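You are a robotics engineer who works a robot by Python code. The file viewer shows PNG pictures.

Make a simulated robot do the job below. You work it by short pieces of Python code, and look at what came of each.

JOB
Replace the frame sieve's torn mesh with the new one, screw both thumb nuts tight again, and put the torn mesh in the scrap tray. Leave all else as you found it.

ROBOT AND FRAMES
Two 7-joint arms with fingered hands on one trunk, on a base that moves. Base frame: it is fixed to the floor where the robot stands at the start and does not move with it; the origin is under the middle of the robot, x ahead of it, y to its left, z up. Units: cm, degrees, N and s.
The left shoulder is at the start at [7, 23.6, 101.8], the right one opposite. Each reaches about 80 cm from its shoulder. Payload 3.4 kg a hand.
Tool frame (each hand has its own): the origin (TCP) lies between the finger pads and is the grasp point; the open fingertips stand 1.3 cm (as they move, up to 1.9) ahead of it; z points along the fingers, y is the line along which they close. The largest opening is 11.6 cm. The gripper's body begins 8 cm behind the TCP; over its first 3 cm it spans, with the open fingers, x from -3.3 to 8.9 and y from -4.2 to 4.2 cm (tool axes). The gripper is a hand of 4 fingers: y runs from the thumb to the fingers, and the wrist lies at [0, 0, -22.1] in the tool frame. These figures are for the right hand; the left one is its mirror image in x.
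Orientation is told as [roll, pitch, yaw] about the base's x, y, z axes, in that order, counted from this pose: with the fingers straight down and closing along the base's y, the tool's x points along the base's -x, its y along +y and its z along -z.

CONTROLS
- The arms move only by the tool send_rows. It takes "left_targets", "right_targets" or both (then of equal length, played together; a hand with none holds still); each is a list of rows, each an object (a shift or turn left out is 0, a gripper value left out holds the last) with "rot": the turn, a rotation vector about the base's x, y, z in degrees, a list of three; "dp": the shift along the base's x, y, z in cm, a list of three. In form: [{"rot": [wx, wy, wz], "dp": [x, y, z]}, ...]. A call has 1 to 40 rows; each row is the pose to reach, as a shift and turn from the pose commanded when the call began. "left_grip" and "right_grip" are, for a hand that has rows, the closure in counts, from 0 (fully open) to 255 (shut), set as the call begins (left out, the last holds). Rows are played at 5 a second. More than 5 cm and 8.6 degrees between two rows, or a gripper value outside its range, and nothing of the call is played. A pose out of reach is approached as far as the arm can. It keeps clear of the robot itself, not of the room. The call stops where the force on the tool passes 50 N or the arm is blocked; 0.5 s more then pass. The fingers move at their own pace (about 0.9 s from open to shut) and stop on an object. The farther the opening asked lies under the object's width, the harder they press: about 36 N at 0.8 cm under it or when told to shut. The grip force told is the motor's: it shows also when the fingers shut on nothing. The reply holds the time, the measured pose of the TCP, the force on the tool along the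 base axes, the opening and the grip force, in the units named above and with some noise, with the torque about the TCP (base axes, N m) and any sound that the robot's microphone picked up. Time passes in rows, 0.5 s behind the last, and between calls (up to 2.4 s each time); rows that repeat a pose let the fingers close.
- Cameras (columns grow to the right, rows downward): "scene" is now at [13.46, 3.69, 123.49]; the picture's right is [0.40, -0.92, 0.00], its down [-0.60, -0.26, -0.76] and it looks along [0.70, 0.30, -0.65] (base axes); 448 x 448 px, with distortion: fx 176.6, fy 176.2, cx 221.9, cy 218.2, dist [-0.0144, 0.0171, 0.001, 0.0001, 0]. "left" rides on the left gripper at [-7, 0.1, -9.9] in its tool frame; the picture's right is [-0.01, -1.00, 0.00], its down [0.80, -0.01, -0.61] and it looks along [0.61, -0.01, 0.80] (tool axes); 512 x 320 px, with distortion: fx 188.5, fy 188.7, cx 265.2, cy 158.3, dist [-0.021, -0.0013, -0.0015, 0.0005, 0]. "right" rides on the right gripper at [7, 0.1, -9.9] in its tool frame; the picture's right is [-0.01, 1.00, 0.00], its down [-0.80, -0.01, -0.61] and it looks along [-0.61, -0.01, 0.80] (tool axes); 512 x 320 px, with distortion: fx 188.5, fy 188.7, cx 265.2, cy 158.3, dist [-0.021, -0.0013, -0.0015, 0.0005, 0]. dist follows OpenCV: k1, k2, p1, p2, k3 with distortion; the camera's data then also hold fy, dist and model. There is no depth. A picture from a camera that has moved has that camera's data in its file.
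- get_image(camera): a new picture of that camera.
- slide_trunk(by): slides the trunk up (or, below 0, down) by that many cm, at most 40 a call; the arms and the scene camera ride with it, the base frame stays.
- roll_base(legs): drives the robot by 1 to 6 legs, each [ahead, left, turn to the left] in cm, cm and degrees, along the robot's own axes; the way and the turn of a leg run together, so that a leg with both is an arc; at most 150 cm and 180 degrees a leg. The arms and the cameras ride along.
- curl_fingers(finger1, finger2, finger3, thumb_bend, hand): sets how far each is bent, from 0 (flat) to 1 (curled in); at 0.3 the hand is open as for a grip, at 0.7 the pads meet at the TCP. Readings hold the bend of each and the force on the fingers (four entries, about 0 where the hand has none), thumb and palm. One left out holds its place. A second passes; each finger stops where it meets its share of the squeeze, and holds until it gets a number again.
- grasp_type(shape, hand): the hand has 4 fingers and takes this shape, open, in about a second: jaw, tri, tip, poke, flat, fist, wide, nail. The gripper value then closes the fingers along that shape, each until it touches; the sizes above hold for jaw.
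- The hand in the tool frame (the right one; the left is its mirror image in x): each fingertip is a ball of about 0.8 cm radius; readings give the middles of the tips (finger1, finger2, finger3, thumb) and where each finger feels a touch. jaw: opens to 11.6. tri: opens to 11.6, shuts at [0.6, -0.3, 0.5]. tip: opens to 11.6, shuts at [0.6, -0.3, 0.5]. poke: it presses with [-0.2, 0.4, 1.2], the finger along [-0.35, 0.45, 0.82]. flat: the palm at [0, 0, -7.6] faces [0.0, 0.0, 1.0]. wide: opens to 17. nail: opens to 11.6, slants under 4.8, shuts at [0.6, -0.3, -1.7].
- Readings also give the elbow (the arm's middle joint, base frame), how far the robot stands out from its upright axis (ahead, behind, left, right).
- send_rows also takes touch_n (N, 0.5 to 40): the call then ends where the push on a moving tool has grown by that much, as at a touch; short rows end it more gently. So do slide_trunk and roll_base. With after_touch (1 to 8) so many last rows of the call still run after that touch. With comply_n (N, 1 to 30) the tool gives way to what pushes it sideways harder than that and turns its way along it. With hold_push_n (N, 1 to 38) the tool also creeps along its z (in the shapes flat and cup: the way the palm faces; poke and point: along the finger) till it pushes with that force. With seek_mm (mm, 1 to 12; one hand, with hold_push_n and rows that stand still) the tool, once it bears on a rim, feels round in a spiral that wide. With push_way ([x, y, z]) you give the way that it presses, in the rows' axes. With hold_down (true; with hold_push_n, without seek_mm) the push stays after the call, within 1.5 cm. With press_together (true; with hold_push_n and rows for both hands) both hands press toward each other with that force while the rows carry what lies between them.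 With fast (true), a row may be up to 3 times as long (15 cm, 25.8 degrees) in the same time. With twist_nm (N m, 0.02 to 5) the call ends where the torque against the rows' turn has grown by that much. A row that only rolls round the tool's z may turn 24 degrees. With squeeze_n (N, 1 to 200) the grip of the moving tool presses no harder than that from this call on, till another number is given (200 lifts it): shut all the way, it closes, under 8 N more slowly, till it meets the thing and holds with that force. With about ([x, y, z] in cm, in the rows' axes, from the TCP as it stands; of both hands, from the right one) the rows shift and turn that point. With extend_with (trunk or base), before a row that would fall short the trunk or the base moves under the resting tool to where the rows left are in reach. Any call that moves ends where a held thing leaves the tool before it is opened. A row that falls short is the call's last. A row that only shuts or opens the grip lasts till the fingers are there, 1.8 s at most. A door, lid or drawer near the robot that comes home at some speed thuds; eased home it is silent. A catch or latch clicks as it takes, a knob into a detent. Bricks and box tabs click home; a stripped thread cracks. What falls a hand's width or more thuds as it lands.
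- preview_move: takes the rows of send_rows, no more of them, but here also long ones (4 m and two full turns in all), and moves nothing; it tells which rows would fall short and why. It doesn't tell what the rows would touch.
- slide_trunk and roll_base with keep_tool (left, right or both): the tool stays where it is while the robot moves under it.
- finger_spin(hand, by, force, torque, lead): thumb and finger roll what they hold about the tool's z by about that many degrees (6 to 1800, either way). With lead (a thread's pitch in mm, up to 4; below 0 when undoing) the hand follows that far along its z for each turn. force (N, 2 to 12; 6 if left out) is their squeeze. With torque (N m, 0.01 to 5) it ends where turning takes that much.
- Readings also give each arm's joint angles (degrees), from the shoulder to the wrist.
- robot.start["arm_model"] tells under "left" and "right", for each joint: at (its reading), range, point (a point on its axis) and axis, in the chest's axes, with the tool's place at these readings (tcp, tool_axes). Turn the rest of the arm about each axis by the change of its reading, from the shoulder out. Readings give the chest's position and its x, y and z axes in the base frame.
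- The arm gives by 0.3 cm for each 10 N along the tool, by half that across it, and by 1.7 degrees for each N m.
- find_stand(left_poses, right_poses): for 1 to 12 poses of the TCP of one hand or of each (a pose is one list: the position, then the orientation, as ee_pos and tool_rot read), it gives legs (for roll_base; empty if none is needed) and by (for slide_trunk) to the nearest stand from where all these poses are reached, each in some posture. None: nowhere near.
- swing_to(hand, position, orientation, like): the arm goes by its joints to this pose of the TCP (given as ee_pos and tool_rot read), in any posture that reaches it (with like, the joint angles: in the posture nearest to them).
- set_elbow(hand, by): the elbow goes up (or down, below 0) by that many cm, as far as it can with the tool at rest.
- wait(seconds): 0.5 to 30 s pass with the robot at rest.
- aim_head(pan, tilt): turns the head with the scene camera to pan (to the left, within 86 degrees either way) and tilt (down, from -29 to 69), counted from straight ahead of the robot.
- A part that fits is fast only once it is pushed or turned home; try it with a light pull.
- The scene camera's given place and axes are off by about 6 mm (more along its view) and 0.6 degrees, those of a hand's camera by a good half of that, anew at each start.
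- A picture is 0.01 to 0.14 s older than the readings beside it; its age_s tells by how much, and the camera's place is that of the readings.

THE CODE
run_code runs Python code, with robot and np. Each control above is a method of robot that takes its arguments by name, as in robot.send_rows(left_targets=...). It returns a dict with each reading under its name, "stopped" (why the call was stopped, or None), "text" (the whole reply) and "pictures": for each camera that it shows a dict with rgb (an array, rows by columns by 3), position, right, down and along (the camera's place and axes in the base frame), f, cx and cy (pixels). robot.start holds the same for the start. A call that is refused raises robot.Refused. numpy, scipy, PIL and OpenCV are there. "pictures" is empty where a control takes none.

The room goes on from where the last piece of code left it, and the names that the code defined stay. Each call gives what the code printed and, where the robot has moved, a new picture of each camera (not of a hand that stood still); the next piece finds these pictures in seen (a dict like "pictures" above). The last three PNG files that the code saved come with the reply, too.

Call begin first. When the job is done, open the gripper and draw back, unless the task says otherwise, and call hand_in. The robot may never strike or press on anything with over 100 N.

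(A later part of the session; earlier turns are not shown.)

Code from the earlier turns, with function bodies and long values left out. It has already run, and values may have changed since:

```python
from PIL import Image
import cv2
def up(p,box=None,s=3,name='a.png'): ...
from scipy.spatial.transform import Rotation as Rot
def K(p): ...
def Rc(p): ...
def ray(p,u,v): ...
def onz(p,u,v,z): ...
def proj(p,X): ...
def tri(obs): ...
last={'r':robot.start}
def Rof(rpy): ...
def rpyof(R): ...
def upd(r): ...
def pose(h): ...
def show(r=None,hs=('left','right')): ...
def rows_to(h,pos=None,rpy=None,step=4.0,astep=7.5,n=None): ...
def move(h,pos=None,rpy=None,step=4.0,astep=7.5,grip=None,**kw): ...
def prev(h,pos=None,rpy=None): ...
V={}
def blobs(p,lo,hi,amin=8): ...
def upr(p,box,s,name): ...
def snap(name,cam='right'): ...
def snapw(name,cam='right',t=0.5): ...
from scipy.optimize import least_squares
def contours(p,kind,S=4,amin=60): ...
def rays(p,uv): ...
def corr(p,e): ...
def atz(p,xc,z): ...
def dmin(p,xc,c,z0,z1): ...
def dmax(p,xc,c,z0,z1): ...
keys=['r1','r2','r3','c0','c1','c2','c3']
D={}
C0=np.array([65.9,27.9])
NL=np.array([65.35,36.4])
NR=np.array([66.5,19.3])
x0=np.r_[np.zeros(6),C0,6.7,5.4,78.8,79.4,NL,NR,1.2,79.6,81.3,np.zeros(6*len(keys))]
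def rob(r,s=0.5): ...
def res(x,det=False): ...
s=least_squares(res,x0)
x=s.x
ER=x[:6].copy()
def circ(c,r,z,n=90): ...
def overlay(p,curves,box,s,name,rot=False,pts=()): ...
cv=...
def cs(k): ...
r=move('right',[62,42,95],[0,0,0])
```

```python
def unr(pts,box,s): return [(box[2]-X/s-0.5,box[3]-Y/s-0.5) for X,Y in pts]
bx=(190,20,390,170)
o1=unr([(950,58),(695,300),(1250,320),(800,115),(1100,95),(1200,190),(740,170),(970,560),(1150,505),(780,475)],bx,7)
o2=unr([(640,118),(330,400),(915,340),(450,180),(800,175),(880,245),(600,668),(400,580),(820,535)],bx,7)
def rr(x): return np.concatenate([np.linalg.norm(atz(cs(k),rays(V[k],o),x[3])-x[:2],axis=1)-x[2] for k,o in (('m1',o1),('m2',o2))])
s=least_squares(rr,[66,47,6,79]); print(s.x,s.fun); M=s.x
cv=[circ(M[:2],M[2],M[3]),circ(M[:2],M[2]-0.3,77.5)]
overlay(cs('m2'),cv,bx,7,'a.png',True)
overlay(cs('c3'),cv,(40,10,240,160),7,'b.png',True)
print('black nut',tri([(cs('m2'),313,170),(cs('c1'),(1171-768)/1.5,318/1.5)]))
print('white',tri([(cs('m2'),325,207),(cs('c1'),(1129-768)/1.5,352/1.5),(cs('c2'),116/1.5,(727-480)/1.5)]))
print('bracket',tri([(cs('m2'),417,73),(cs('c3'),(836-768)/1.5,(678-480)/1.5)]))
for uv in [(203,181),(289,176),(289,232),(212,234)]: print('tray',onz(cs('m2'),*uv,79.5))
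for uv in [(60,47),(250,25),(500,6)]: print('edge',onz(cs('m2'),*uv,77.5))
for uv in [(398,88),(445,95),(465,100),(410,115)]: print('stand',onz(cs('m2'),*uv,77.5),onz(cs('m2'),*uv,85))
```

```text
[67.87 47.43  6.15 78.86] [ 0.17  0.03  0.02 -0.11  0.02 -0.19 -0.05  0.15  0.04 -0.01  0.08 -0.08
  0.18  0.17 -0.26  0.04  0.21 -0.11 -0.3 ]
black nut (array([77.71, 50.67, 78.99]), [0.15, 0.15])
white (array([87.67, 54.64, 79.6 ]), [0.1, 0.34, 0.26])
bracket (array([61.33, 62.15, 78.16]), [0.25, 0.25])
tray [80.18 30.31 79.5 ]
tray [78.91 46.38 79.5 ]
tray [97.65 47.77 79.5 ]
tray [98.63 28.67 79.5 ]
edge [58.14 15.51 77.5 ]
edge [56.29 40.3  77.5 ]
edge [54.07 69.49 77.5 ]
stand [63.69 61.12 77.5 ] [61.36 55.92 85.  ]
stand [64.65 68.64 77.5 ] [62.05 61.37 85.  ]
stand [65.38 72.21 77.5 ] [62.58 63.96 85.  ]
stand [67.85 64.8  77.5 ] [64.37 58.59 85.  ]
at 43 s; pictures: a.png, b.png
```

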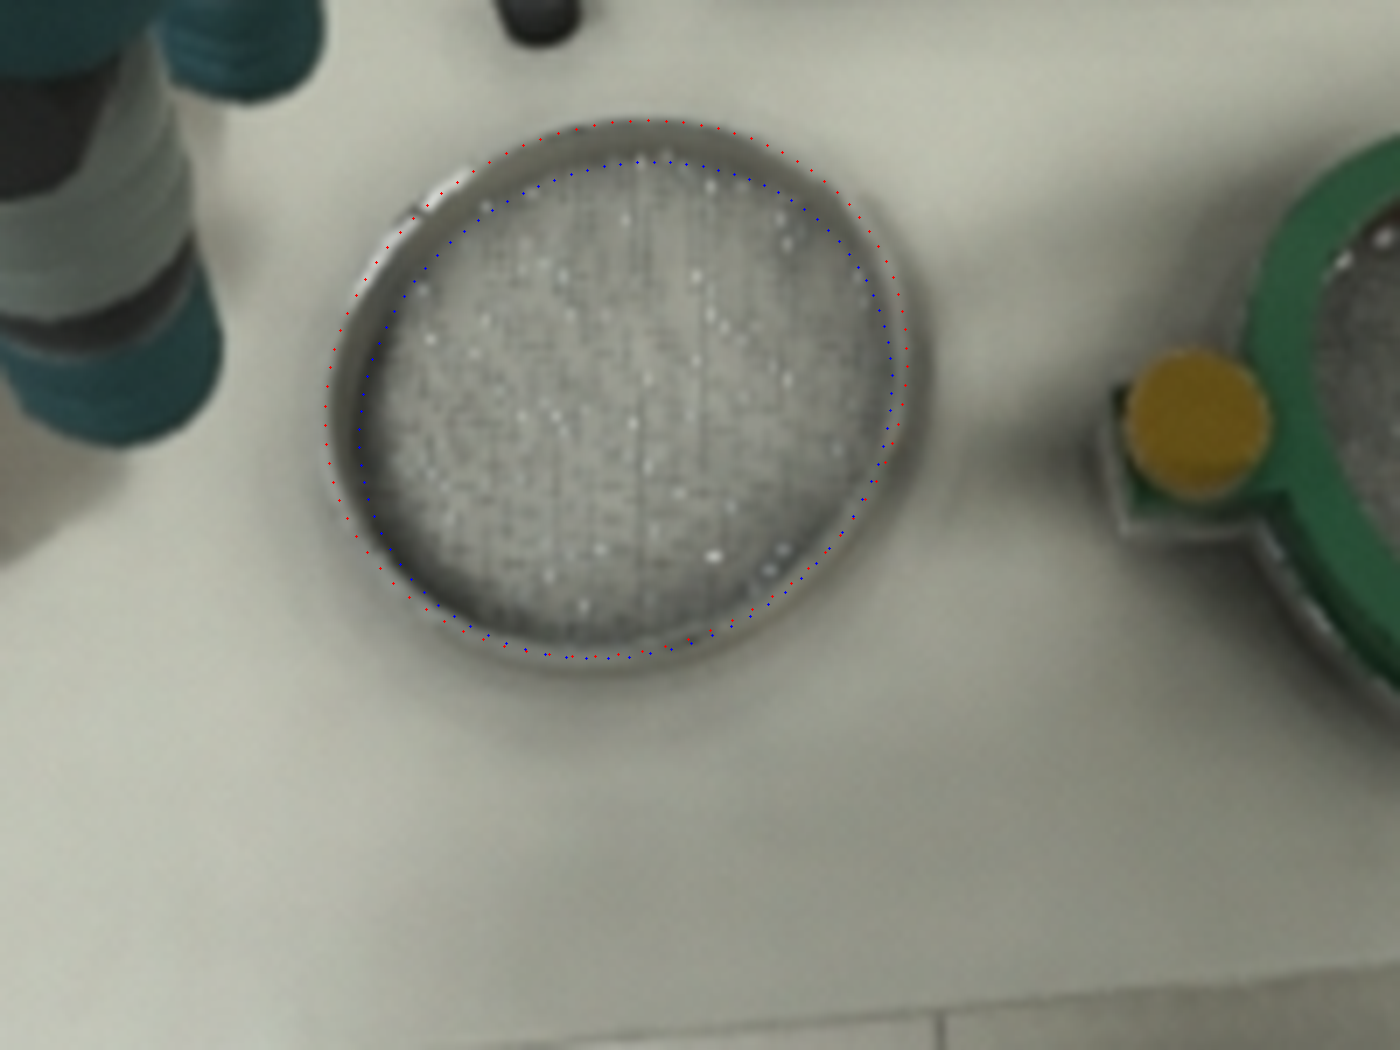

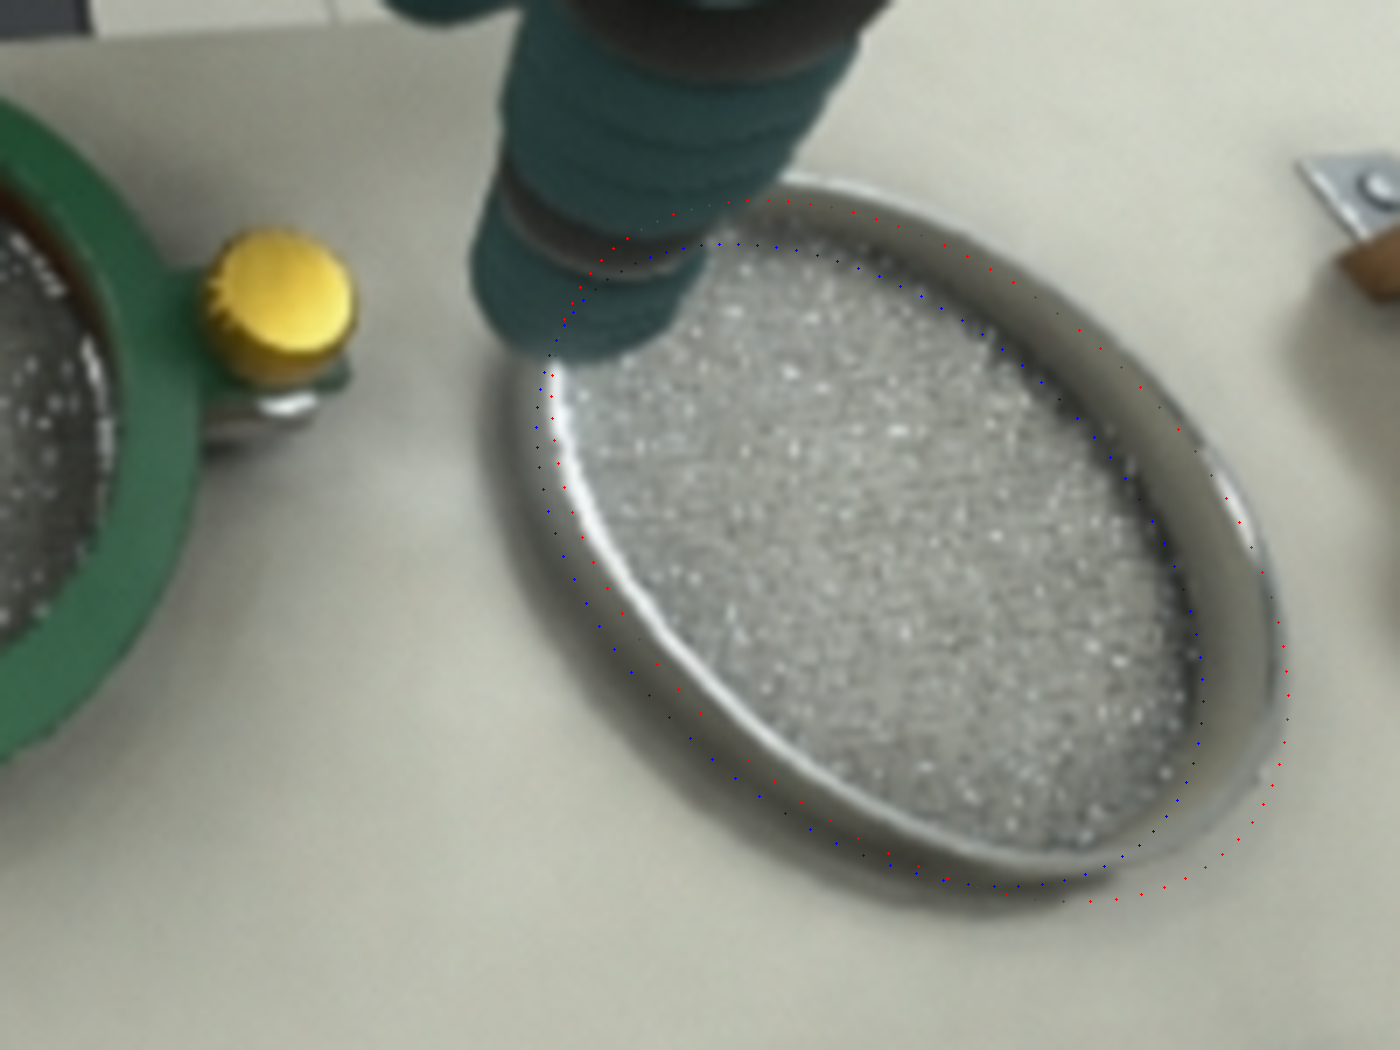

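```python
r=move('right',[60,25,102],[0,0,0]); r=move('right',[55,0,104],[0,0,0]); show(r)
r=upd(robot.roll_base(legs=[[13,0,0]])); 
r=upd(robot.slide_trunk(by=-4)); 
r=upd(robot.aim_head(pan=0,tilt=58)); print(r['text'])
r=upd(robot.grasp_type(shape='tip',hand='right')); print(r['right_fingertips'],r['right_bend'],r['right_width'])
```

```text
t 46.9 stopped None
  left [47.88, 58.45, 111.31] [0.0, 0.2, -0.2] F [0.5, -0.8, 0.8] T [0.0, -0.01, 0.03] w 11.62 gf 0.1 J [68.9, 82.4, -38.4, 128.8, 108.2, -115.2, 139.4]
  right [55.29, -0.13, 103.87] [0.1, 0.2, -0.3] F [0.1, -0.6, 0.2] T [-0.01, 0.02, -0.01] w 11.6 gf 0.1 J [124.7, 68.1, -116.2, 120.4, -76.0, 89.4, 139.4]
clock: 51.2
left_ee_pos: [60.93, 58.38, 107.33]
left_tool_rot: [0.1, 0.1, -0.2]
left_ft_force: [0.7, 0.0, -0.7]
left_wrist_torque: [-0.01, -0.04, 0.01]
left_width: 11.62
left_finger_force: 0.1
left_shape: jaw
left_bend: [0.3, 0.3, 0.3, 0.3]
left_finger forces: [0.0, 0.0, 0.0, 0.0, 0.1, 0.0]
left_fingertips: [[-1.9, 6.55, 0.5], [1.92, 6.57, 0.52], [1.86, -6.57, 0.44], [-1.92, -6.58, 0.51]]
left_joint angles: [69.3, 82.5, -38.8, 128.8, 108.4, -115.3, 139.3]
left_elbow: [40.85, 76.91, 115.66]
right_ee_pos: [68.21, -0.11, 99.85]
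right_tool_rot: [0.1, 0.3, -0.3]
right_ft_force: [-0.5, 0.4, 0.0]
right_wrist_torque: [0.02, -0.02, 0.0]
right_width: 11.6
right_finger_force: 0.0
right_shape: jaw
right_bend: [0.3, 0.3, 0.3, 0.3]
right_finger forces: [0.0, 0.0, 0.1, 0.1, 0.0, 0.0]
right_fingertips: [[1.91, 6.62, 0.48], [-1.87, 6.63, 0.52], [-1.83, -6.59, 0.46], [1.97, -6.51, 0.5]]
right_joint angles: [124.9, 68.1, -116.2, 120.3, -76.0, 89.6, 139.4]
right_elbow: [46.09, -21.3, 121.4]
trunk travel left (down, up): [-66.3, 27.7]
robot x, y, heading: [28.05, 26.93, -0.1]
stands out: [45.2, 26.3, 57.4, 55.1]
chest position: [28.33, 26.81, 115.57]
chest axes: [[1.0, -0.0026, -0.0019], [0.0026, 1.0, -0.0002], [0.0019, 0.0002, 1.0]]
head pan, tilt: [0.0, 58.0]
[[1.91, 6.62, 0.48], [-1.87, 6.63, 0.52], [-1.83, -6.59, 0.46], [1.97, -6.51, 0.5]] [0.3, 0.3, 0.3, 0.3] 11.6
at 52 s; pictures: scene, right, left
```

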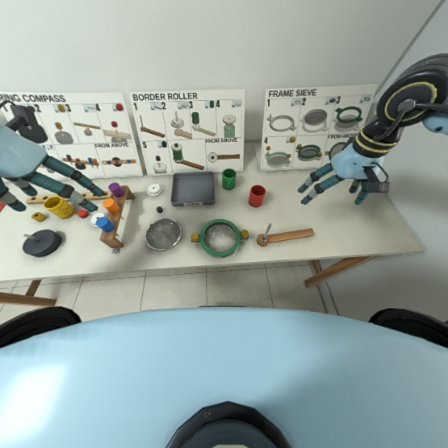

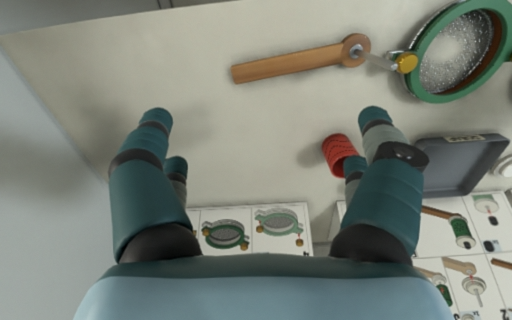

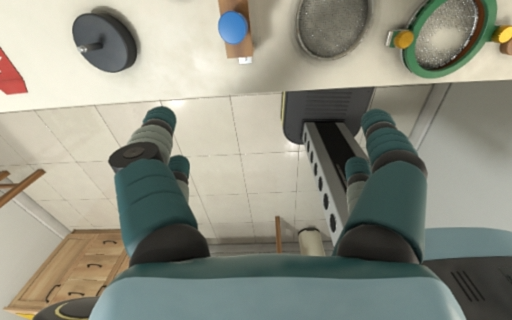

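```python
def grip(h,g,n=3,**kw):
    return upd(robot.send_rows(**{h+'_targets':[{'dp':[0,0,0]}]*n,h+'_grip':g},**kw))
ims=[]
for g in (120,170,200,255):
    r=grip('right',g); print(g,r['right_width'],r['right_fingertips'],r['right_bend'])
    ims.append(robot.get_image(camera='right')['pictures']['right']['rgb'])
    if g==170: up(robot.get_image(camera='scene')['pictures']['scene'],(280,110,420,230),6,'b.png')
Image.fromarray(np.vstack([np.hstack(ims[:2]),np.hstack(ims[2:])])).save('a.png')
```

```text
120 6.12 [[1.95, 3.76, 0.53], [-1.91, 3.8, 0.47], [-1.8, -3.86, 0.57], [1.86, -3.96, 0.56]] [0.49, 0.49, 0.49, 0.49]
170 3.83 [[1.96, 2.69, 0.49], [-1.89, 2.7, 0.47], [-1.9, -2.68, 0.5], [1.88, -2.72, 0.48]] [0.57, 0.57, 0.57, 0.57]
200 2.51 [[1.84, 1.98, 0.37], [-1.93, 1.96, 0.41], [-1.91, -2.06, 0.47], [1.91, -2.0, 0.49]] [0.62, 0.62, 0.62, 0.61]
255 0.0 [[1.86, 0.74, 0.37], [-1.95, 0.52, 0.39], [-1.86, -0.38, 0.31], [1.89, -0.17, 0.26]] [0.71, 0.72, 0.72, 0.7]
at 59 s; pictures: scene, right, b.png, a.png
```

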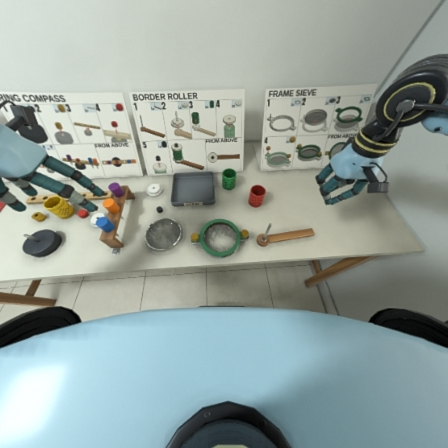

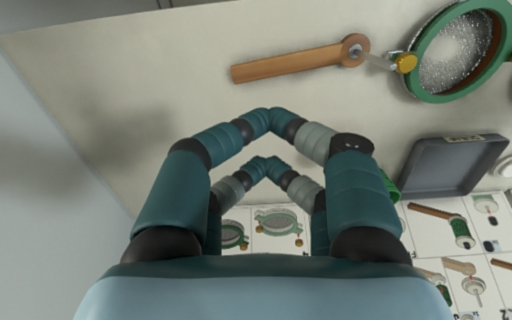

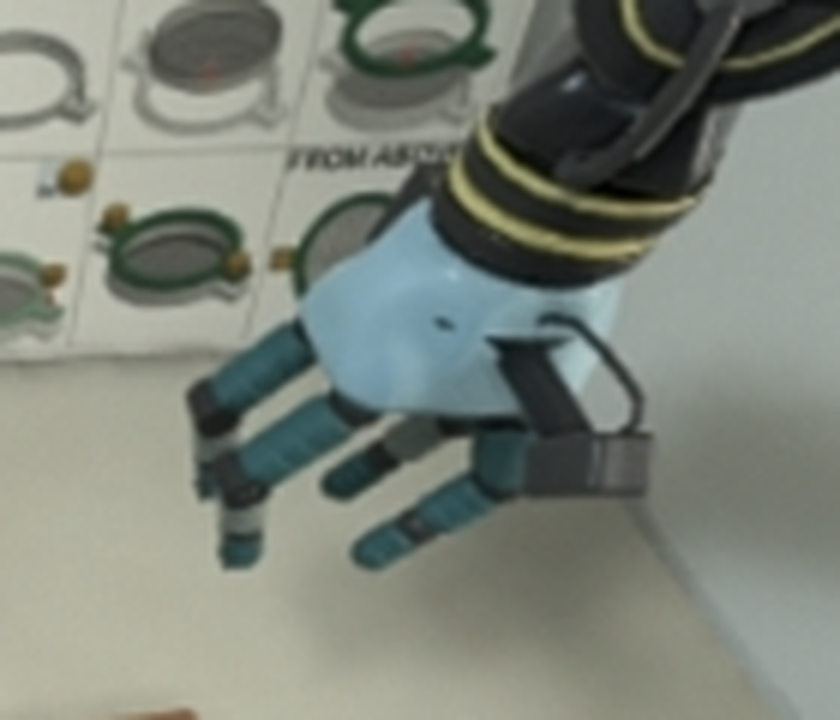

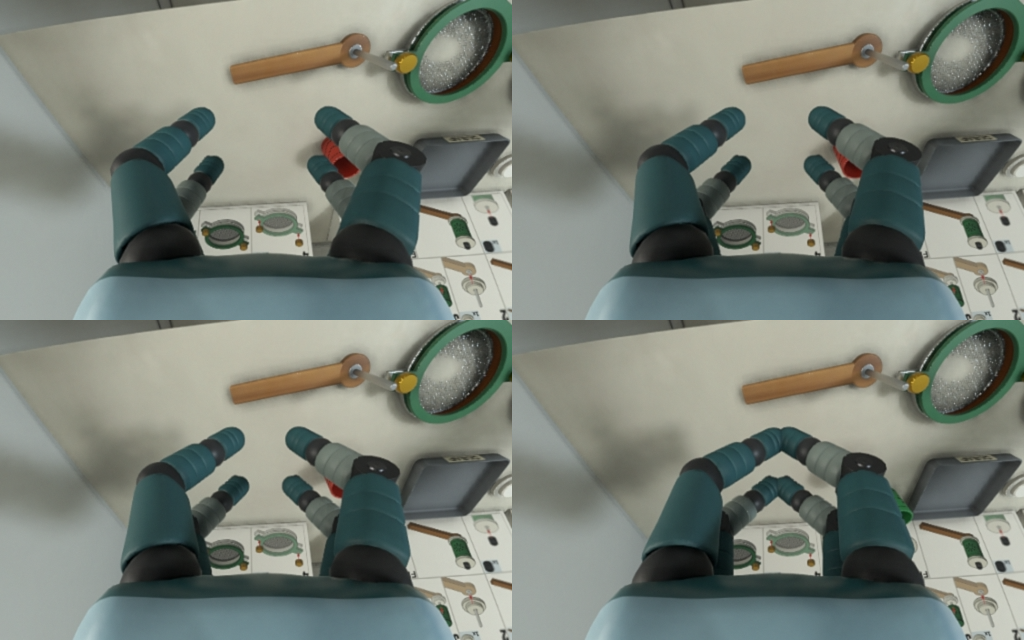

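```python
print(last['r']['right_shape'])
r=upd(robot.grasp_type(shape='nail',hand='right')); print(r['right_shape'],r['right_fingertips'])
ims=[]
for g in (150,175,200,255):
    r=grip('right',g); print(g,r['right_width'],r['right_fingertips'],r['right_bend'])
    ims.append(robot.get_image(camera='right')['pictures']['right']['rgb'])
Image.fromarray(np.vstack([np.hstack(ims[:2]),np.hstack(ims[2:])])).save('a.png')
r=upd(robot.grasp_type(shape='tip',hand='right'))
r=grip('right',180)
try:
    r=upd(robot.finger_spin(hand='right',by=-60)); print(r['text'])
except robot.Refused as e: print('REF',e)
```

```text
tip
nail [[1.85, 5.6, 0.86], [-1.84, 5.85, 0.75], [-1.87, -5.77, 0.76], [1.92, -6.32, 0.63]]
150 4.67 [[1.9, 2.76, -1.39], [-1.97, 2.83, -1.42], [-1.92, -2.82, -1.37], [1.91, -2.79, -1.36]] [0.59, 0.58, 0.59, 0.48]
175 3.55 [[1.9, 2.55, -1.65], [-1.9, 2.53, -1.7], [-1.95, -2.49, -1.66], [1.92, -2.47, -1.76]] [0.61, 0.61, 0.61, 0.48]
200 2.45 [[1.91, 2.01, -1.7], [-1.87, 2.07, -1.72], [-1.88, -2.06, -1.78], [1.87, -2.07, -1.67]] [0.66, 0.66, 0.66, 0.48]
255 0.03 [[1.91, 0.52, -1.72], [-1.97, 0.44, -1.8], [-1.91, -0.47, -1.87], [1.85, -0.38, -1.88]] [0.77, 0.77, 0.77, 0.56]
clock: 72.3
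left_ee_pos: [60.93, 58.38, 107.33]
left_tool_rot: [0.1, 0.1, -0.2]
left_ft_force: [0.3, -0.1, 0.8]
left_mean force: [-0.18, 0.03, 0.0]
left_wrist_torque: [0.01, 0.0, -0.01]
left_width: 11.62
left_finger_force: 0.1
left_shape: jaw
left_bend: [0.3, 0.3, 0.3, 0.3]
left_finger forces: [0.1, 0.0, 0.1, 0.0, 0.1, 0.0]
left_fingertips: [[-1.9, 6.55, 0.5], [1.92, 6.57, 0.52], [1.86, -6.57, 0.44], [-1.92, -6.58, 0.51]]
left_joint angles: [69.3, 82.5, -38.8, 128.8, 108.4, -115.2, 139.3]
left_elbow: [40.85, 76.91, 115.66]
right_ee_pos: [68.2, -0.05, 99.75]
right_tool_rot: [0.1, 0.3, -0.3]
right_ft_force: [0.2, -0.6, -0.4]
right_mean force: [0.11, -0.06, 0.01]
right_wrist_torque: [0.01, 0.0, 0.0]
right_width: 0.01
right_finger_force: 8.8
right_shape: tip
right_bend: [0.71, 0.71, 0.71, 0.7]
right_finger forces: [0.0, 0.0, 0.1, 0.0, 0.1, 0.1]
right_fingertips: [[1.96, 0.65, 0.49], [-2.0, 0.57, 0.53], [-1.87, -0.55, 0.36], [1.91, -0.41, 0.45]]
right_joint angles: [124.8, 67.9, -116.2, 120.4, -75.9, 89.4, 139.6]
right_elbow: [46.3, -21.2, 122.04]
trunk travel left (down, up): [-66.3, 27.7]
robot x, y, heading: [28.05, 26.93, -0.1]
stands out: [45.2, 26.3, 57.4, 55.0]
chest position: [28.33, 26.81, 115.57]
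chest axes: [[1.0, -0.0026, -0.0019], [0.0026, 1.0, -0.0002], [0.0019, 0.0002, 1.0]]
head pan, tilt: [0.0, 58.0]
fingers rolled: 0.0
strokes: 0
stopped: the jaws are shut, and hold nothing
at 72 s; pictures: scene, a.png
```

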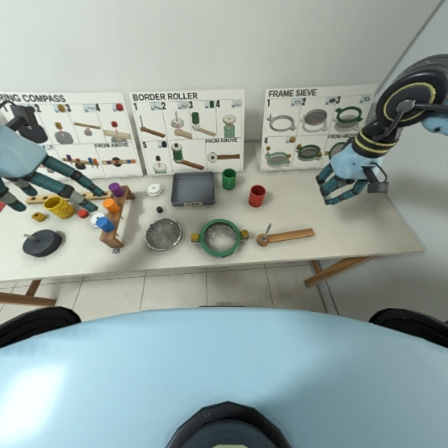

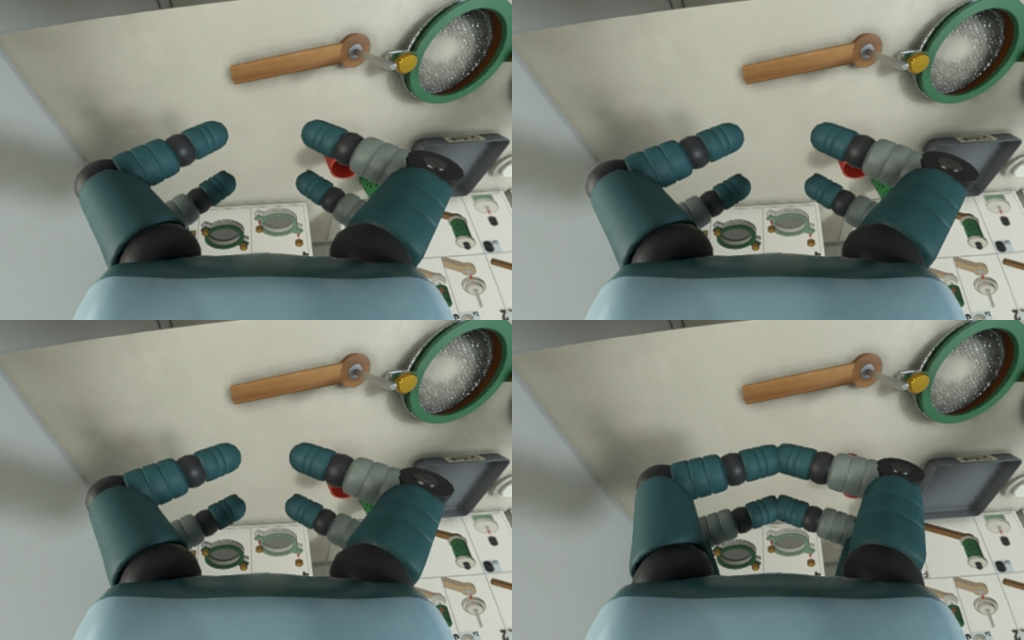

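```python
r=upd(robot.grasp_type(shape='jaw',hand='right'))
r=grip('right',160)
r=move('right',[76,-8,90],[0,0,0]); show(r,['right'])
r=move('right',[76,-8,81],[0,0,0]); show(r,['right'])
r=move('right',[76,-8,77.5],[0,0,0],step=0.15,touch_n=2.5); show(r,['right']); print(r['text'][-600:])
r=upd(robot.wait(seconds=1)); print(r['right_ee_pos'],r['right_mean force'],r['right_finger forces'],r['right_fingertips'],r['right_tool_rot'])
print({k:v for k,v in r.items() if 'touch' in k or 'feel' in k})
```

```text
t 76.6 stopped None
  right [75.88, -8.04, 90.01] [-0.3, 0.1, 0.2] F [-0.1, -0.6, 0.5] T [-0.03, 0.01, -0.01] w 4.4 gf 0.1 J [110.1, 64.2, -120.6, 98.0, -83.2, 76.7, 120.3]
t 77.6 stopped None
  right [75.93, -8.07, 81.15] [0.2, -0.2, -0.4] F [-0.3, -0.2, -0.6] T [0.01, -0.01, 0.0] w 4.4 gf 0.0 J [98.4, 60.9, -122.2, 93.4, -87.0, 64.6, 120.8]
STOP stopped in row 14 (right hand): the force on the tool changed by as much as was asked; the commanded pose now lies on the row's line, as far along as the tool got
t 81.0 stopped stopped in row 14 (right hand): the force on the tool changed by as much as was asked; the commanded pose now lies on the row's line, as far along as the tool got
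  right [76.14, -7.94, 79.36] [0.2, -0.2, 0.2] F [-0.8, -0.2, 0.2] T [-0.01, 0.02, 0.03] w 4.44 gf 0.0 J [95.7, 59.5, -122.4, 91.7, -87.6, 62.1, 120.4]
]
right_joint angles: [95.7, 59.5, -122.4, 91.7, -87.6, 62.1, 120.4]
right_elbow: [51.01, -19.28, 115.61]
right joints allow a turn about the tool's z of: [50.0, -290.0]
trunk travel left (down, up): [-66.1, 27.9]
robot x, y, heading: [28.05, 26.93, -0.1]
stands out: [52.9, 26.3, 57.4, 53.1]
chest position: [28.33, 26.68, 115.44]
chest axes: [[1.0, -0.0026, -0.0022], [0.0026, 1.0, 0.0], [0.0022, 0.0, 1.0]]
head pan, tilt: [0.0, 58.0]
stopped in row 14 (right hand): the force on the tool changed by as much as was asked; the commanded pose now lies on the row's line, as far along as the tool got
[76.14, -7.94, 79.33] [-0.25, -0.05, 0.99] [0.0, 0.0, 0.2, 0.0, 0.9, 0.0] [[1.84, 2.92, 0.44], [-1.81, 3.05, 0.43], [-1.87, -2.95, 0.4], [1.85, -3.06, 0.45]] [0.1, -0.2, 0.2]
{'right_touch': [None, None, None, [2.11, -3.22, 1.31]]}
at 82 s; pictures: scene, right
```

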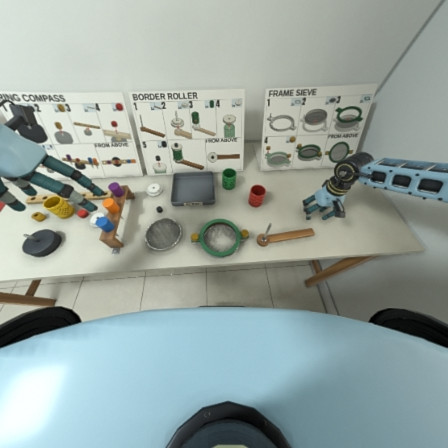

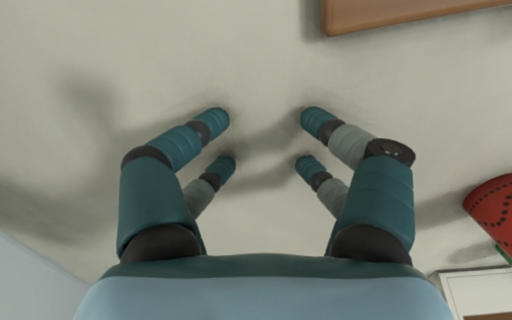

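```python
ZT=78.03
r=move('right',[76,-8,97],[0,0,0],grip=0)
r=move('right',[68,15,98],[0,0,45]); show(r,['right']); snapw('d0')
r=move('right',[66,26,92],[0,0,0]); show(r,['right']); snapw('d1')
r=move('right',[66,28,92],[0,0,90]); show(r,['right']); snapw('d2')
r=move('right',[66,28,91],[0,0,180]); show(r,['right']); snapw('d3')
prev('right',[66,27,93],[0,0,270])
im=np.vstack([np.hstack([V['d0']['rgb'],V['d1']['rgb']]),np.hstack([V['d2']['rgb'],V['d3']['rgb']])]); Image.fromarray(im).save('a.png')
```

```text
t 85.7 stopped None
  right [68.06, 15.0, 97.76] [0.2, 0.0, 44.9] F [0.7, -0.4, 0.0] T [0.04, -0.02, 0.02] w 11.55 gf 0.0 J [112.9, 41.6, -105.6, 117.2, -74.8, 82.1, 117.2]
t 88.2 stopped None
  right [65.81, 26.01, 92.1] [-0.1, -0.1, 0.3] F [0.1, 0.4, 0.0] T [-0.01, 0.01, -0.02] w 11.55 gf 0.0 J [121.3, 12.3, -121.0, 109.4, -65.5, 60.4, 171.6]
t 91.5 stopped None
  right [66.26, 27.91, 91.88] [0.2, -0.2, 89.8] F [-0.8, 0.4, -0.1] T [0.0, -0.02, 0.0] w 11.55 gf 0.0 J [111.6, 12.9, -112.5, 105.5, -73.0, 68.3, 85.2]
t 95.0 stopped None
  right [65.92, 28.12, 91.06] [-0.4, 0.2, -179.9] F [0.4, 1.0, 0.0] T [-0.01, -0.02, -0.04] w 11.55 gf 0.1 J [104.9, 14.7, -107.8, 106.2, -79.7, 72.6, -2.7]
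every row is in reach
right fingertips at the last pose, as now bent (base frame): [[72.6, 28.7, 92.6], [72.6, 24.9, 92.5], [59.4, 24.9, 92.5], [59.4, 28.7, 92.5]]
at 95 s; pictures: scene, right, a.png
```

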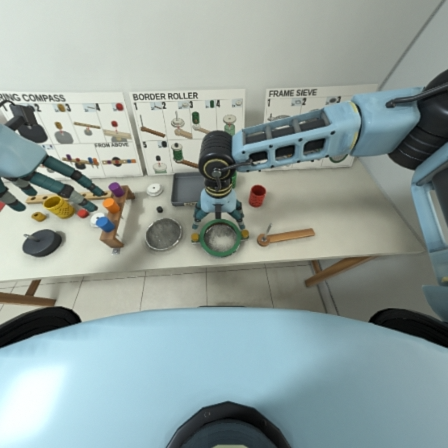

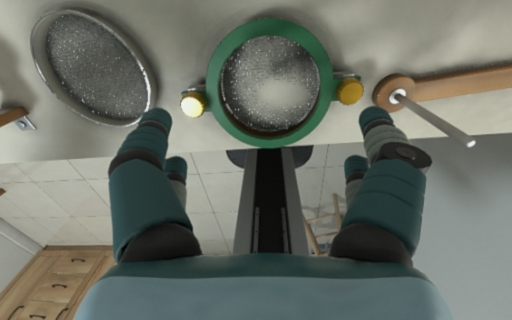

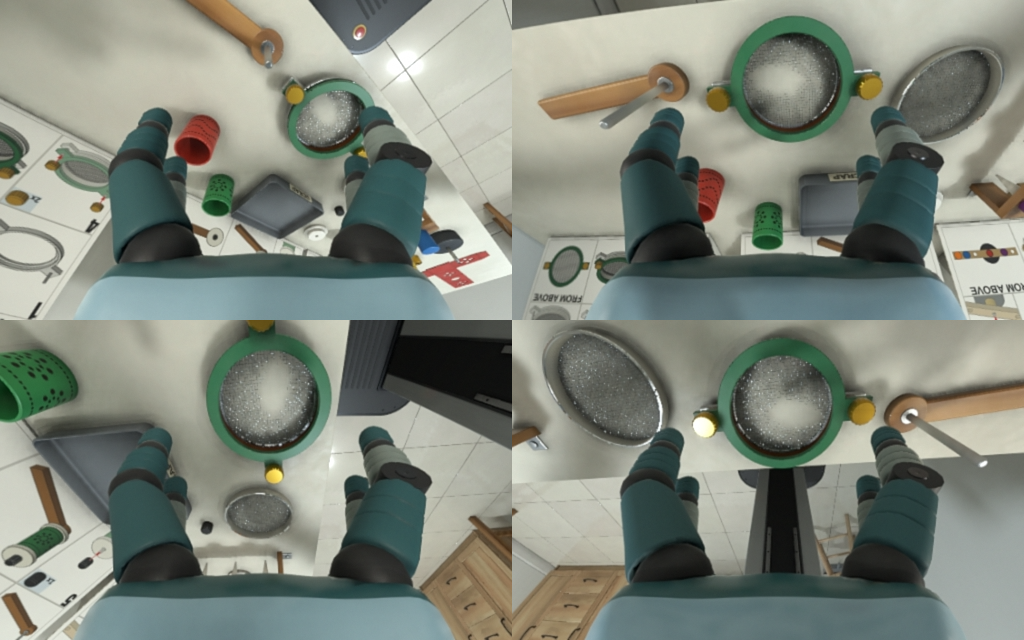

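```python
r=move('right',[66,26,91],[0,0,270]); show(r,['right']); snapw('d4')
r=move('right',[66.5,23,91.5],[0,0,235]); show(r,['right']); snapw('d5')
def extract(k,E,C0,NL,NR):
    p=corr(V[k],E); d={}
    ax=(NL-NR)/np.linalg.norm(NL-NR); nx=np.array([ax[1],-ax[0]])
    def inside(g): return g[(g[:,0]>2)&(g[:,1]>2)&(g[:,0]<509)&(g[:,1]<300)]
    g=inside(np.vstack(contours(p,'green'))[::4]); xc=rays(p,g); P=atz(p,xc,80.35)-C0; rr=np.linalg.norm(P,axis=1)
    ear=np.abs(P@nx)<2.2
    d['out']=xc[(rr>6.4)&(rr<7.3)&~ear]; d['in']=xc[(rr>5.0)&(rr<5.9)]
    y=inside(np.vstack(contours(p,'yellow'))[::3]); xc=rays(p,y)
    for n,N in (('L',NL),('R',NR)):
        dd=dmin(p,xc,N,80.8,81.7); d[n]=xc[(dd<1.7)&(dd>0.8)]
    return d
C0=x[6:8].copy();NL=x[12:14].copy();NR=x[14:16].copy()
keys=['d1','d2','d3','d4','d5','r2','c0','c1','c2','c3']
for k in keys: D[k]=extract(k,ER,C0,NL,NR)
def res2(x,det=False):
    e=x[:6]; ro,ri,z0,z1=x[8:12]; rn,n0,n1=x[16:19]; off=x[19:22]; bg,by=x[22:24]
    out=[e[:3]/0.25,e[3:]/0.3,off/0.5,[(bg-0.8)/0.4,(by-0.8)/0.4]]
    for i,k in enumerate(keys):
        ee=x[24+6*i:30+6*i]; out+=[ee[:3]/0.03,ee[3:]/0.08]
        p=corr(V[k],e+ee); d=D[k]; c=x[6:8];L=x[12:14]; R_=x[14:16]
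        if k[0]!='d': p['position']=p['position']+off
        def sc(xc,z):
            dd=xc@Rc(p); t=(z-p['position'][2])/dd[:,2]; return 188/t
        rs=[(dmin(p,d['out'],c,z0,z1)-ro)*sc(d['out'],z1)+bg,(dmax(p,d['in'],c,z0,z1)-ri)*sc(d['in'],z1)-bg,(dmin(p,d['L'],L,n0,n1)-rn)*sc(d['L'],n1)+by,(dmin(p,d['R'],R_,n0,n1)-rn)*sc(d['R'],n1)+by]
        if det: print(k,[(len(a),round(float(np.median(a)),2),round(float(np.median(np.abs(a))),2)) for a in rs if len(a)],ee)
        out+=[rob(a)*0.7 for a in rs]
    return np.concatenate(out)
s=least_squares(res2,np.r_[x[:19],0,0,0,.8,.8,np.zeros(6*len(keys))]); x2=s.x
print('cam',x2[:6],'c',x2[6:8],'ro ri z0 z1',x2[8:12],'L',x2[12:14],'R',x2[14:16],'rn n0 n1',x2[16:19],'off',x2[19:24]); _=res2(x2,True)
up(V['d5'],(150,0,400,200),5,'a.png')
```

```text
t 98.7 stopped None
  right [66.06, 25.81, 91.0] [-0.2, 0.3, -90.3] F [0.3, 0.2, -0.7] T [0.01, 0.0, 0.03] w 11.55 gf 0.1 J [101.7, 20.2, -104.6, 109.3, -83.0, 76.3, -92.9]
t 100.8 stopped None
  right [66.39, 22.95, 91.59] [0.2, -0.3, -124.9] F [0.1, -1.1, -0.3] T [0.02, 0.02, -0.02] w 11.55 gf 0.2 J [103.6, 25.3, -106.5, 112.5, -82.6, 75.9, -60.9]
cam [ 0.   -0.1  -0.07 -0.39  0.12 -0.06] c [65.8  27.72] ro ri z0 z1 [ 6.93  5.57 79.94 80.24] L [65.08 36.03] R [66.48 19.4 ] rn n0 n1 [ 1.28 80.8  81.51] off [0.02 0.03 0.12 0.49 0.78]
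d1 [(276, 0.01, 0.11), (286, 0.05, 0.24), (93, -0.04, 0.18), (87, -0.24, 0.27)] [ 0.04  0.01  0.   -0.03  0.11  0.03]
d2 [(233, -0.1, 0.14), (329, 0.07, 0.23), (75, 0.01, 0.31), (39, 0.59, 0.59)] [-0.01 -0.02 -0.03  0.09 -0.03 -0.02]
d3 [(268, -0.06, 0.14), (298, 0.04, 0.27), (60, -0.02, 0.61), (99, -0.04, 0.21)] [-0.04 -0.01 -0.01  0.03 -0.09 -0.03]
d4 [(288, 0.03, 0.12), (322, 0.06, 0.22), (75, 0.1, 0.32)] [-0.02  0.03  0.04 -0.1  -0.04 -0.01]
d5 [(245, 0.04, 0.12), (261, -0.04, 0.21), (82, 0.06, 0.19)] [-0.01  0.01  0.01 -0.03 -0.03 -0.04]
r2 [(195, 0.02, 0.15), (202, 0.09, 0.27), (65, 0.09, 0.16), (61, 0.03, 0.16)] [-0.01  0.02  0.01 -0.07 -0.05 -0.01]
c0 [(257, 0.01, 0.11), (266, 0.01, 0.25), (87, -0.01, 0.16), (84, 0.08, 0.17)] [ 0.02 -0.01  0.    0.01  0.05  0.02]
c1 [(254, -0.0, 0.15), (258, -0.1, 0.25), (64, -0.07, 0.18), (105, -0.17, 0.33)] [ 0.02  0.01 -0.01 -0.03  0.06  0.03]
c2 [(255, 0.06, 0.1), (260, -0.05, 0.21), (65, -0.08, 0.24), (94, -0.01, 0.17)] [ 0.03 -0.02 -0.    0.07  0.08  0.02]
c3 [(246, 0.0, 0.15), (253, -0.15, 0.31), (87, 0.11, 0.32), (83, 0.04, 0.23)] [-0.02 -0.01 -0.02  0.03 -0.05  0.01]
at 101 s; pictures: scene, right, a.png
```

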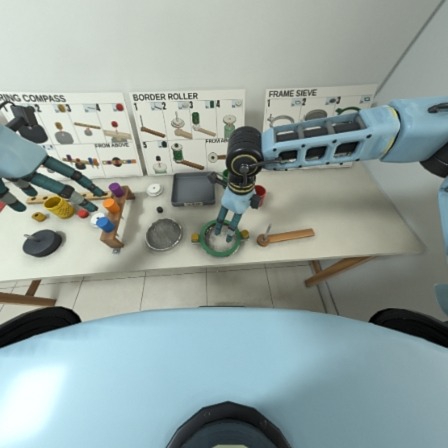

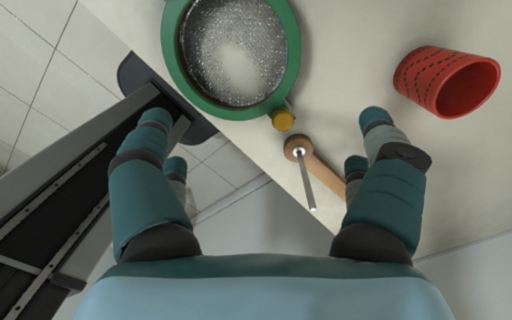

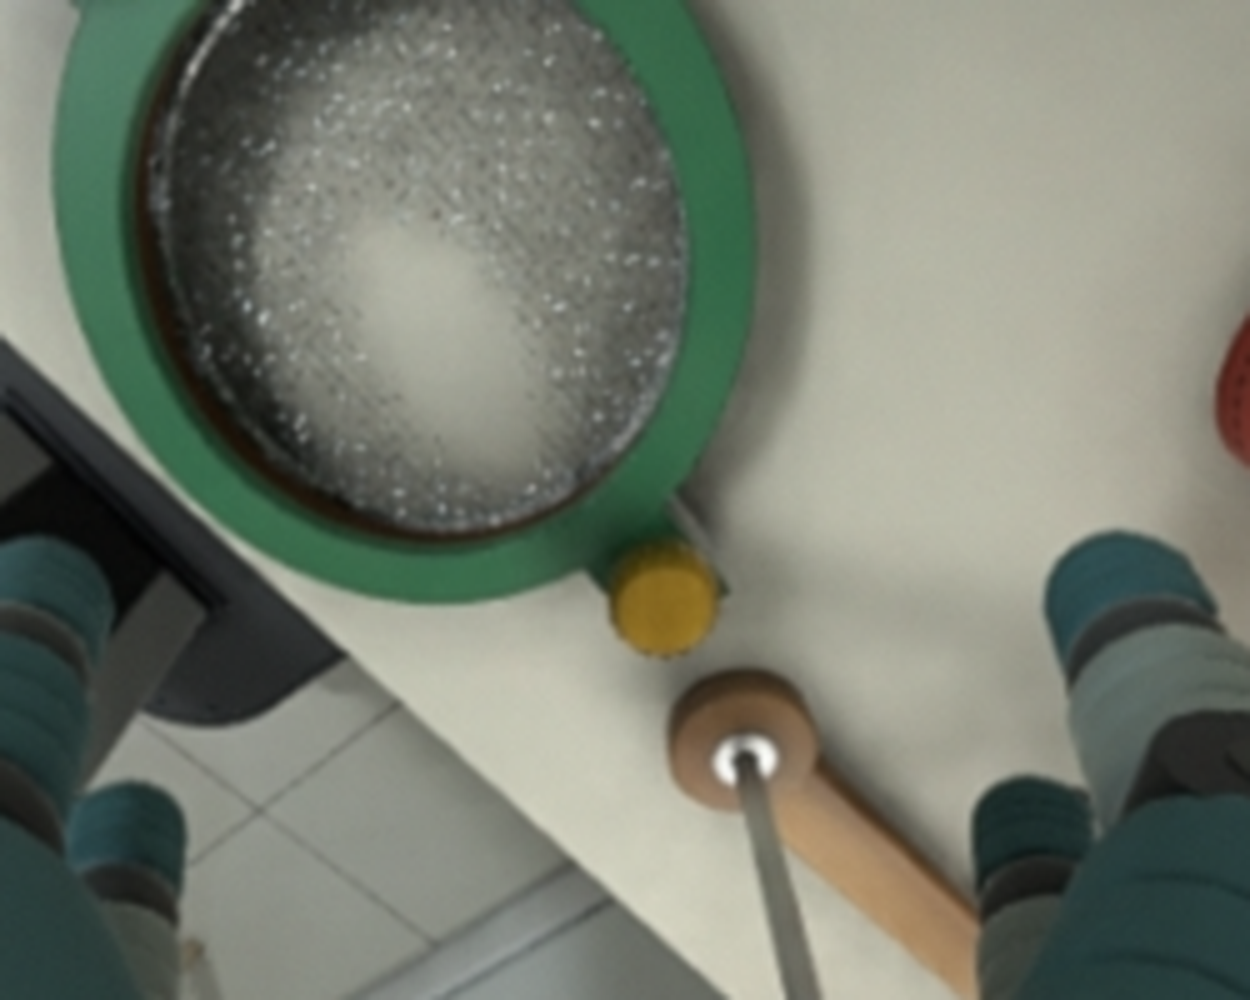

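```python
ER=x2[:6].copy(); C0=x2[6:8].copy();NL=x2[12:14].copy();NR=x2[14:16].copy()
print('pin top',tri([(cs('d1'),92,124),(cs('d3'),470,143),(cs('d5'),312,208)]))
r=move('right',[66.5,20,98],[0,0,270]); r=move('right',[66,0,100],[0,0,270]); show(r,['right'])
prev('left',[64,40,100],[0,0,-45])
r=move('left',[64,42,102],[0,0,-45]); show(r,['left'])
r=move('left',[66,30,92],[0,0,-90]); show(r,['left']); snapw('e0','left')
r=move('left',[65,29,92],[0,0,-180]); show(r,['left']); snapw('e1','left')
```

```text
pin top (array([65.29, 12.64, 89.16]), [0.03, 0.09, 0.07])
t 104.5 stopped None
  right [66.02, -0.09, 99.76] [-0.1, 0.4, -90.0] F [-0.6, 0.3, -0.9] T [-0.04, 0.0, 0.02] w 11.55 gf 0.1 J [111.9, 73.3, -100.8, 125.5, -78.8, 94.4, -128.1]
every row is in reach
left fingertips at the last pose, as now bent (base frame): [[69.8, 43.4, 99.5], [67.1, 46.1, 99.5], [57.8, 36.7, 99.5], [60.5, 34.1, 99.6]]
t 106.3 stopped None
  left [63.67, 42.14, 101.84] [0.0, -0.1, -44.7] F [0.3, -0.2, -0.3] T [0.03, 0.02, 0.02] w 11.62 gf 0.1 J [85.9, 51.6, -69.6, 128.2, 98.6, -105.0, 122.8]
t 109.0 stopped None
  left [66.33, 29.83, 92.08] [0.1, 0.0, -90.1] F [0.4, -0.1, 0.6] T [0.01, 0.0, -0.02] w 11.62 gf 0.1 J [78.4, 26.1, -82.0, 112.4, 81.1, -96.5, 85.0]
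t 112.3 stopped None
  left [64.88, 29.33, 92.22] [-0.3, 0.1, -180.0] F [-0.8, -0.6, 0.3] T [0.0, 0.0, 0.03] w 11.62 gf 0.0 J [81.9, 25.3, -85.7, 114.1, 83.5, -94.0, -1.6]
at 113 s; pictures: scene, right, left
```

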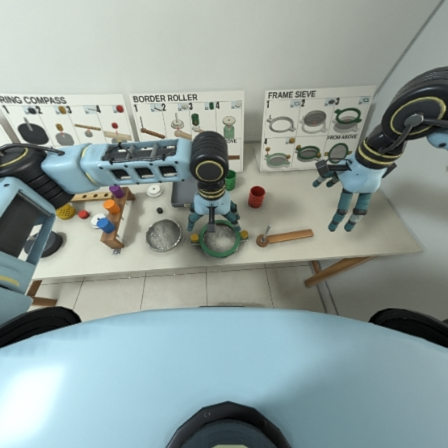

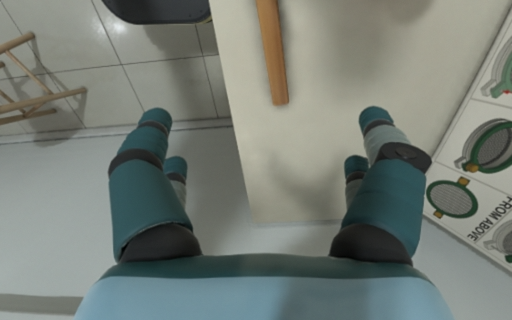

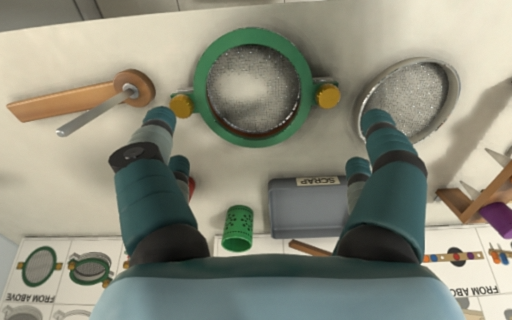

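```python
r=move('left',[65,30,90],[0,0,-260]); show(r,['left']); snapw('e2','left')
r=move('left',[66,31,90],[0,0,-330]); show(r,['left']); snapw('e3','left')
r=move('left',[65,36,88],[0,0,-265]); show(r,['left']); snapw('e4','left')
lk=['e0','e1','e2','e3','e4']
EL=np.zeros(6)
for it in range(2):
    for k in lk: D[k]=extract(k,EL,C0,NL,NR)
    def resL(y,det=False):
        e=y[:6]; ro,ri,z0,z1=x2[8:12]; rn,n0,n1=x2[16:19]; bg,by=y[6:8]
        out=[e[:3]/0.25,e[3:]/0.3,[(bg-0.5)/0.4,(by-0.8)/0.4]]
        for i,k in enumerate(lk):
            ee=y[8+6*i:14+6*i]; out+=[ee[:3]/0.03,ee[3:]/0.08]
            p=corr(V[k],e+ee); d=D[k]
            def sc(xc,z):
                dd=xc@Rc(p); t=(z-p['position'][2])/dd[:,2]; return 188/t
            rs=[(dmin(p,d['out'],C0,z0,z1)-ro)*sc(d['out'],z1)+bg,(dmax(p,d['in'],C0,z0,z1)-ri)*sc(d['in'],z1)-bg,(dmin(p,d['L'],NL,n0,n1)-rn)*sc(d['L'],n1)+by,(dmin(p,d['R'],NR,n0,n1)-rn)*sc(d['R'],n1)+by]
            if det: print(k,[(len(a),round(float(np.median(a)),2),round(float(np.median(np.abs(a))),2)) for a in rs if len(a)],ee)
            out+=[rob(a)*0.7 for a in rs]
        return np.concatenate(out)
    y=least_squares(resL,np.r_[EL,.5,.8,np.zeros(30)]).x; EL=y[:6].copy()
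print(y[:8]); _=resL(y,True)
```

```text
t 115.4 stopped None
  left [65.01, 29.61, 89.92] [0.4, -0.3, 99.7] F [-0.8, -0.6, -0.1] T [0.0, 0.0, 0.02] w 11.62 gf 0.0 J [82.1, 26.3, -89.8, 113.7, 82.3, -90.0, -82.8]
t 118.4 stopped None
  left [65.93, 31.29, 89.99] [0.0, 0.2, 29.7] F [0.0, -0.1, -0.7] T [-0.02, -0.02, 0.03] w 11.62 gf 0.0 J [84.3, 29.5, -91.5, 114.1, 83.7, -87.9, -155.2]
t 121.1 stopped None
  left [64.99, 36.08, 87.84] [-0.1, 0.1, 95.2] F [0.1, -0.9, -0.1] T [0.01, 0.05, -0.02] w 11.62 gf 0.1 J [80.2, 40.2, -92.1, 121.5, 79.0, -86.6, -92.9]
[-0.16 -0.18 -0.16 -0.53  0.1  -0.19  0.69  0.49]
e0 [(245, -0.15, 0.16), (339, 0.05, 0.18), (75, 0.2, 0.4)] [-0.    0.   -0.01  0.02 -0.01 -0.  ]
e1 [(264, 0.09, 0.16), (279, 0.03, 0.28), (92, -0.02, 0.18), (86, -0.28, 0.37)] [-0.02 -0.02  0.    0.04 -0.05 -0.04]
e2 [(268, 0.1, 0.16), (281, 0.05, 0.23), (141, 0.28, 0.35), (79, 0.45, 0.53)] [ 0.04  0.    0.04 -0.02  0.11  0.02]
e3 [(280, -0.01, 0.22), (281, -0.12, 0.39), (105, -0.27, 0.36), (88, 0.22, 0.57)] [-0.02  0.04 -0.01 -0.12 -0.03  0.01]
e4 [(166, -0.15, 0.25), (243, -0.07, 0.32), (106, 0.03, 0.26), (73, 0.21, 0.51)] [-0.   -0.03 -0.03  0.04 -0.   -0.01]
at 122 s; pictures: scene, left
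```

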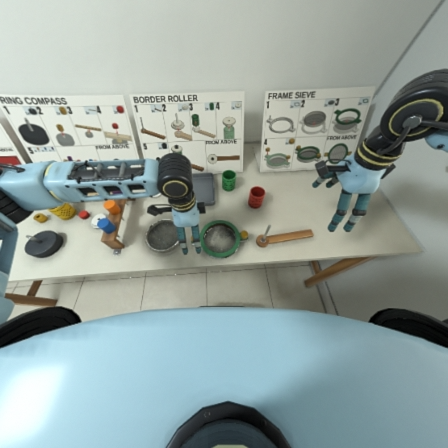

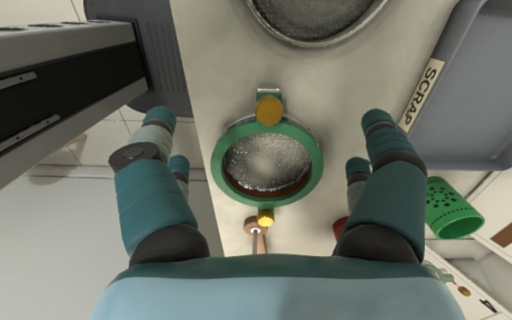

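```python
def cl(k): return corr(V[k],EL)
def err(h,pos,rpy):
    p,R=pose(h); return np.array(pos,float)-p, Rot.from_matrix(Rof(rpy)@R.T).as_rotvec(degrees=True)
def fine(h,pos,rpy,tol=0.04,atol=0.3,n=5,verbose=True,**kw):
    for i in range(n):
        dp,rv=err(h,pos,rpy)
        if verbose: print('  err',dp,rv)
        if np.linalg.norm(dp)<tol and np.linalg.norm(rv)<atol: break
        r=upd(robot.send_rows(**{h+'_targets':[{'dp':dp.tolist(),'rot':rv.tolist()}]*2},**kw))
        if r['stopped']: print('STOP',r['stopped']); break
    return last['r']
r=grip('left',210); print(r['left_width'],r['left_fingertips'])
r=move('left',[*NL,84.5],[0,0,95]); fine('left',[*NL,84.5],[0,0,95],n=7); show(None,['left'])
snapw('f0','left')
overlay(cl('f0'),[circ(NL,1.28,81.9,30),circ(NL,1.28,80.4,30),circ(C0,6.93,80.35)],(165,50,365,220),6,'a.png')
```

```text
2.06 [[-1.93, 1.76, 0.47], [1.88, 1.77, 0.43], [1.89, -1.75, 0.4], [-1.9, -1.84, 0.49]]
  err [ 0.09 -0.02 -0.14] [ 0.   0.  -0.1]
  err [0.05 0.03 0.13] [ 0.09  0.11 -0.1 ]
  err [-0.08 -0.   -0.14] [ 0.09  0.11 -0.1 ]
  err [0.02 0.1  0.11] [-0.51  0.06  0.1 ]
  err [ 0.02 -0.12  0.05] [-0.01  0.1   0.  ]
  err [ 0.09 -0.   -0.04] [-0.01  0.1   0.  ]
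  err [-0.15  0.05 -0.16] [0. 0. 0.]
t 129.2 stopped None
  left [64.89, 35.99, 84.3] [-0.1, 0.0, 95.0] F [-0.7, 0.0, 0.8] T [-0.01, -0.02, 0.0] w 2.07 gf 0.2 J [76.6, 39.2, -94.9, 119.0, 74.3, -83.5, -93.7]
at 130 s; pictures: scene, left, a.png
```

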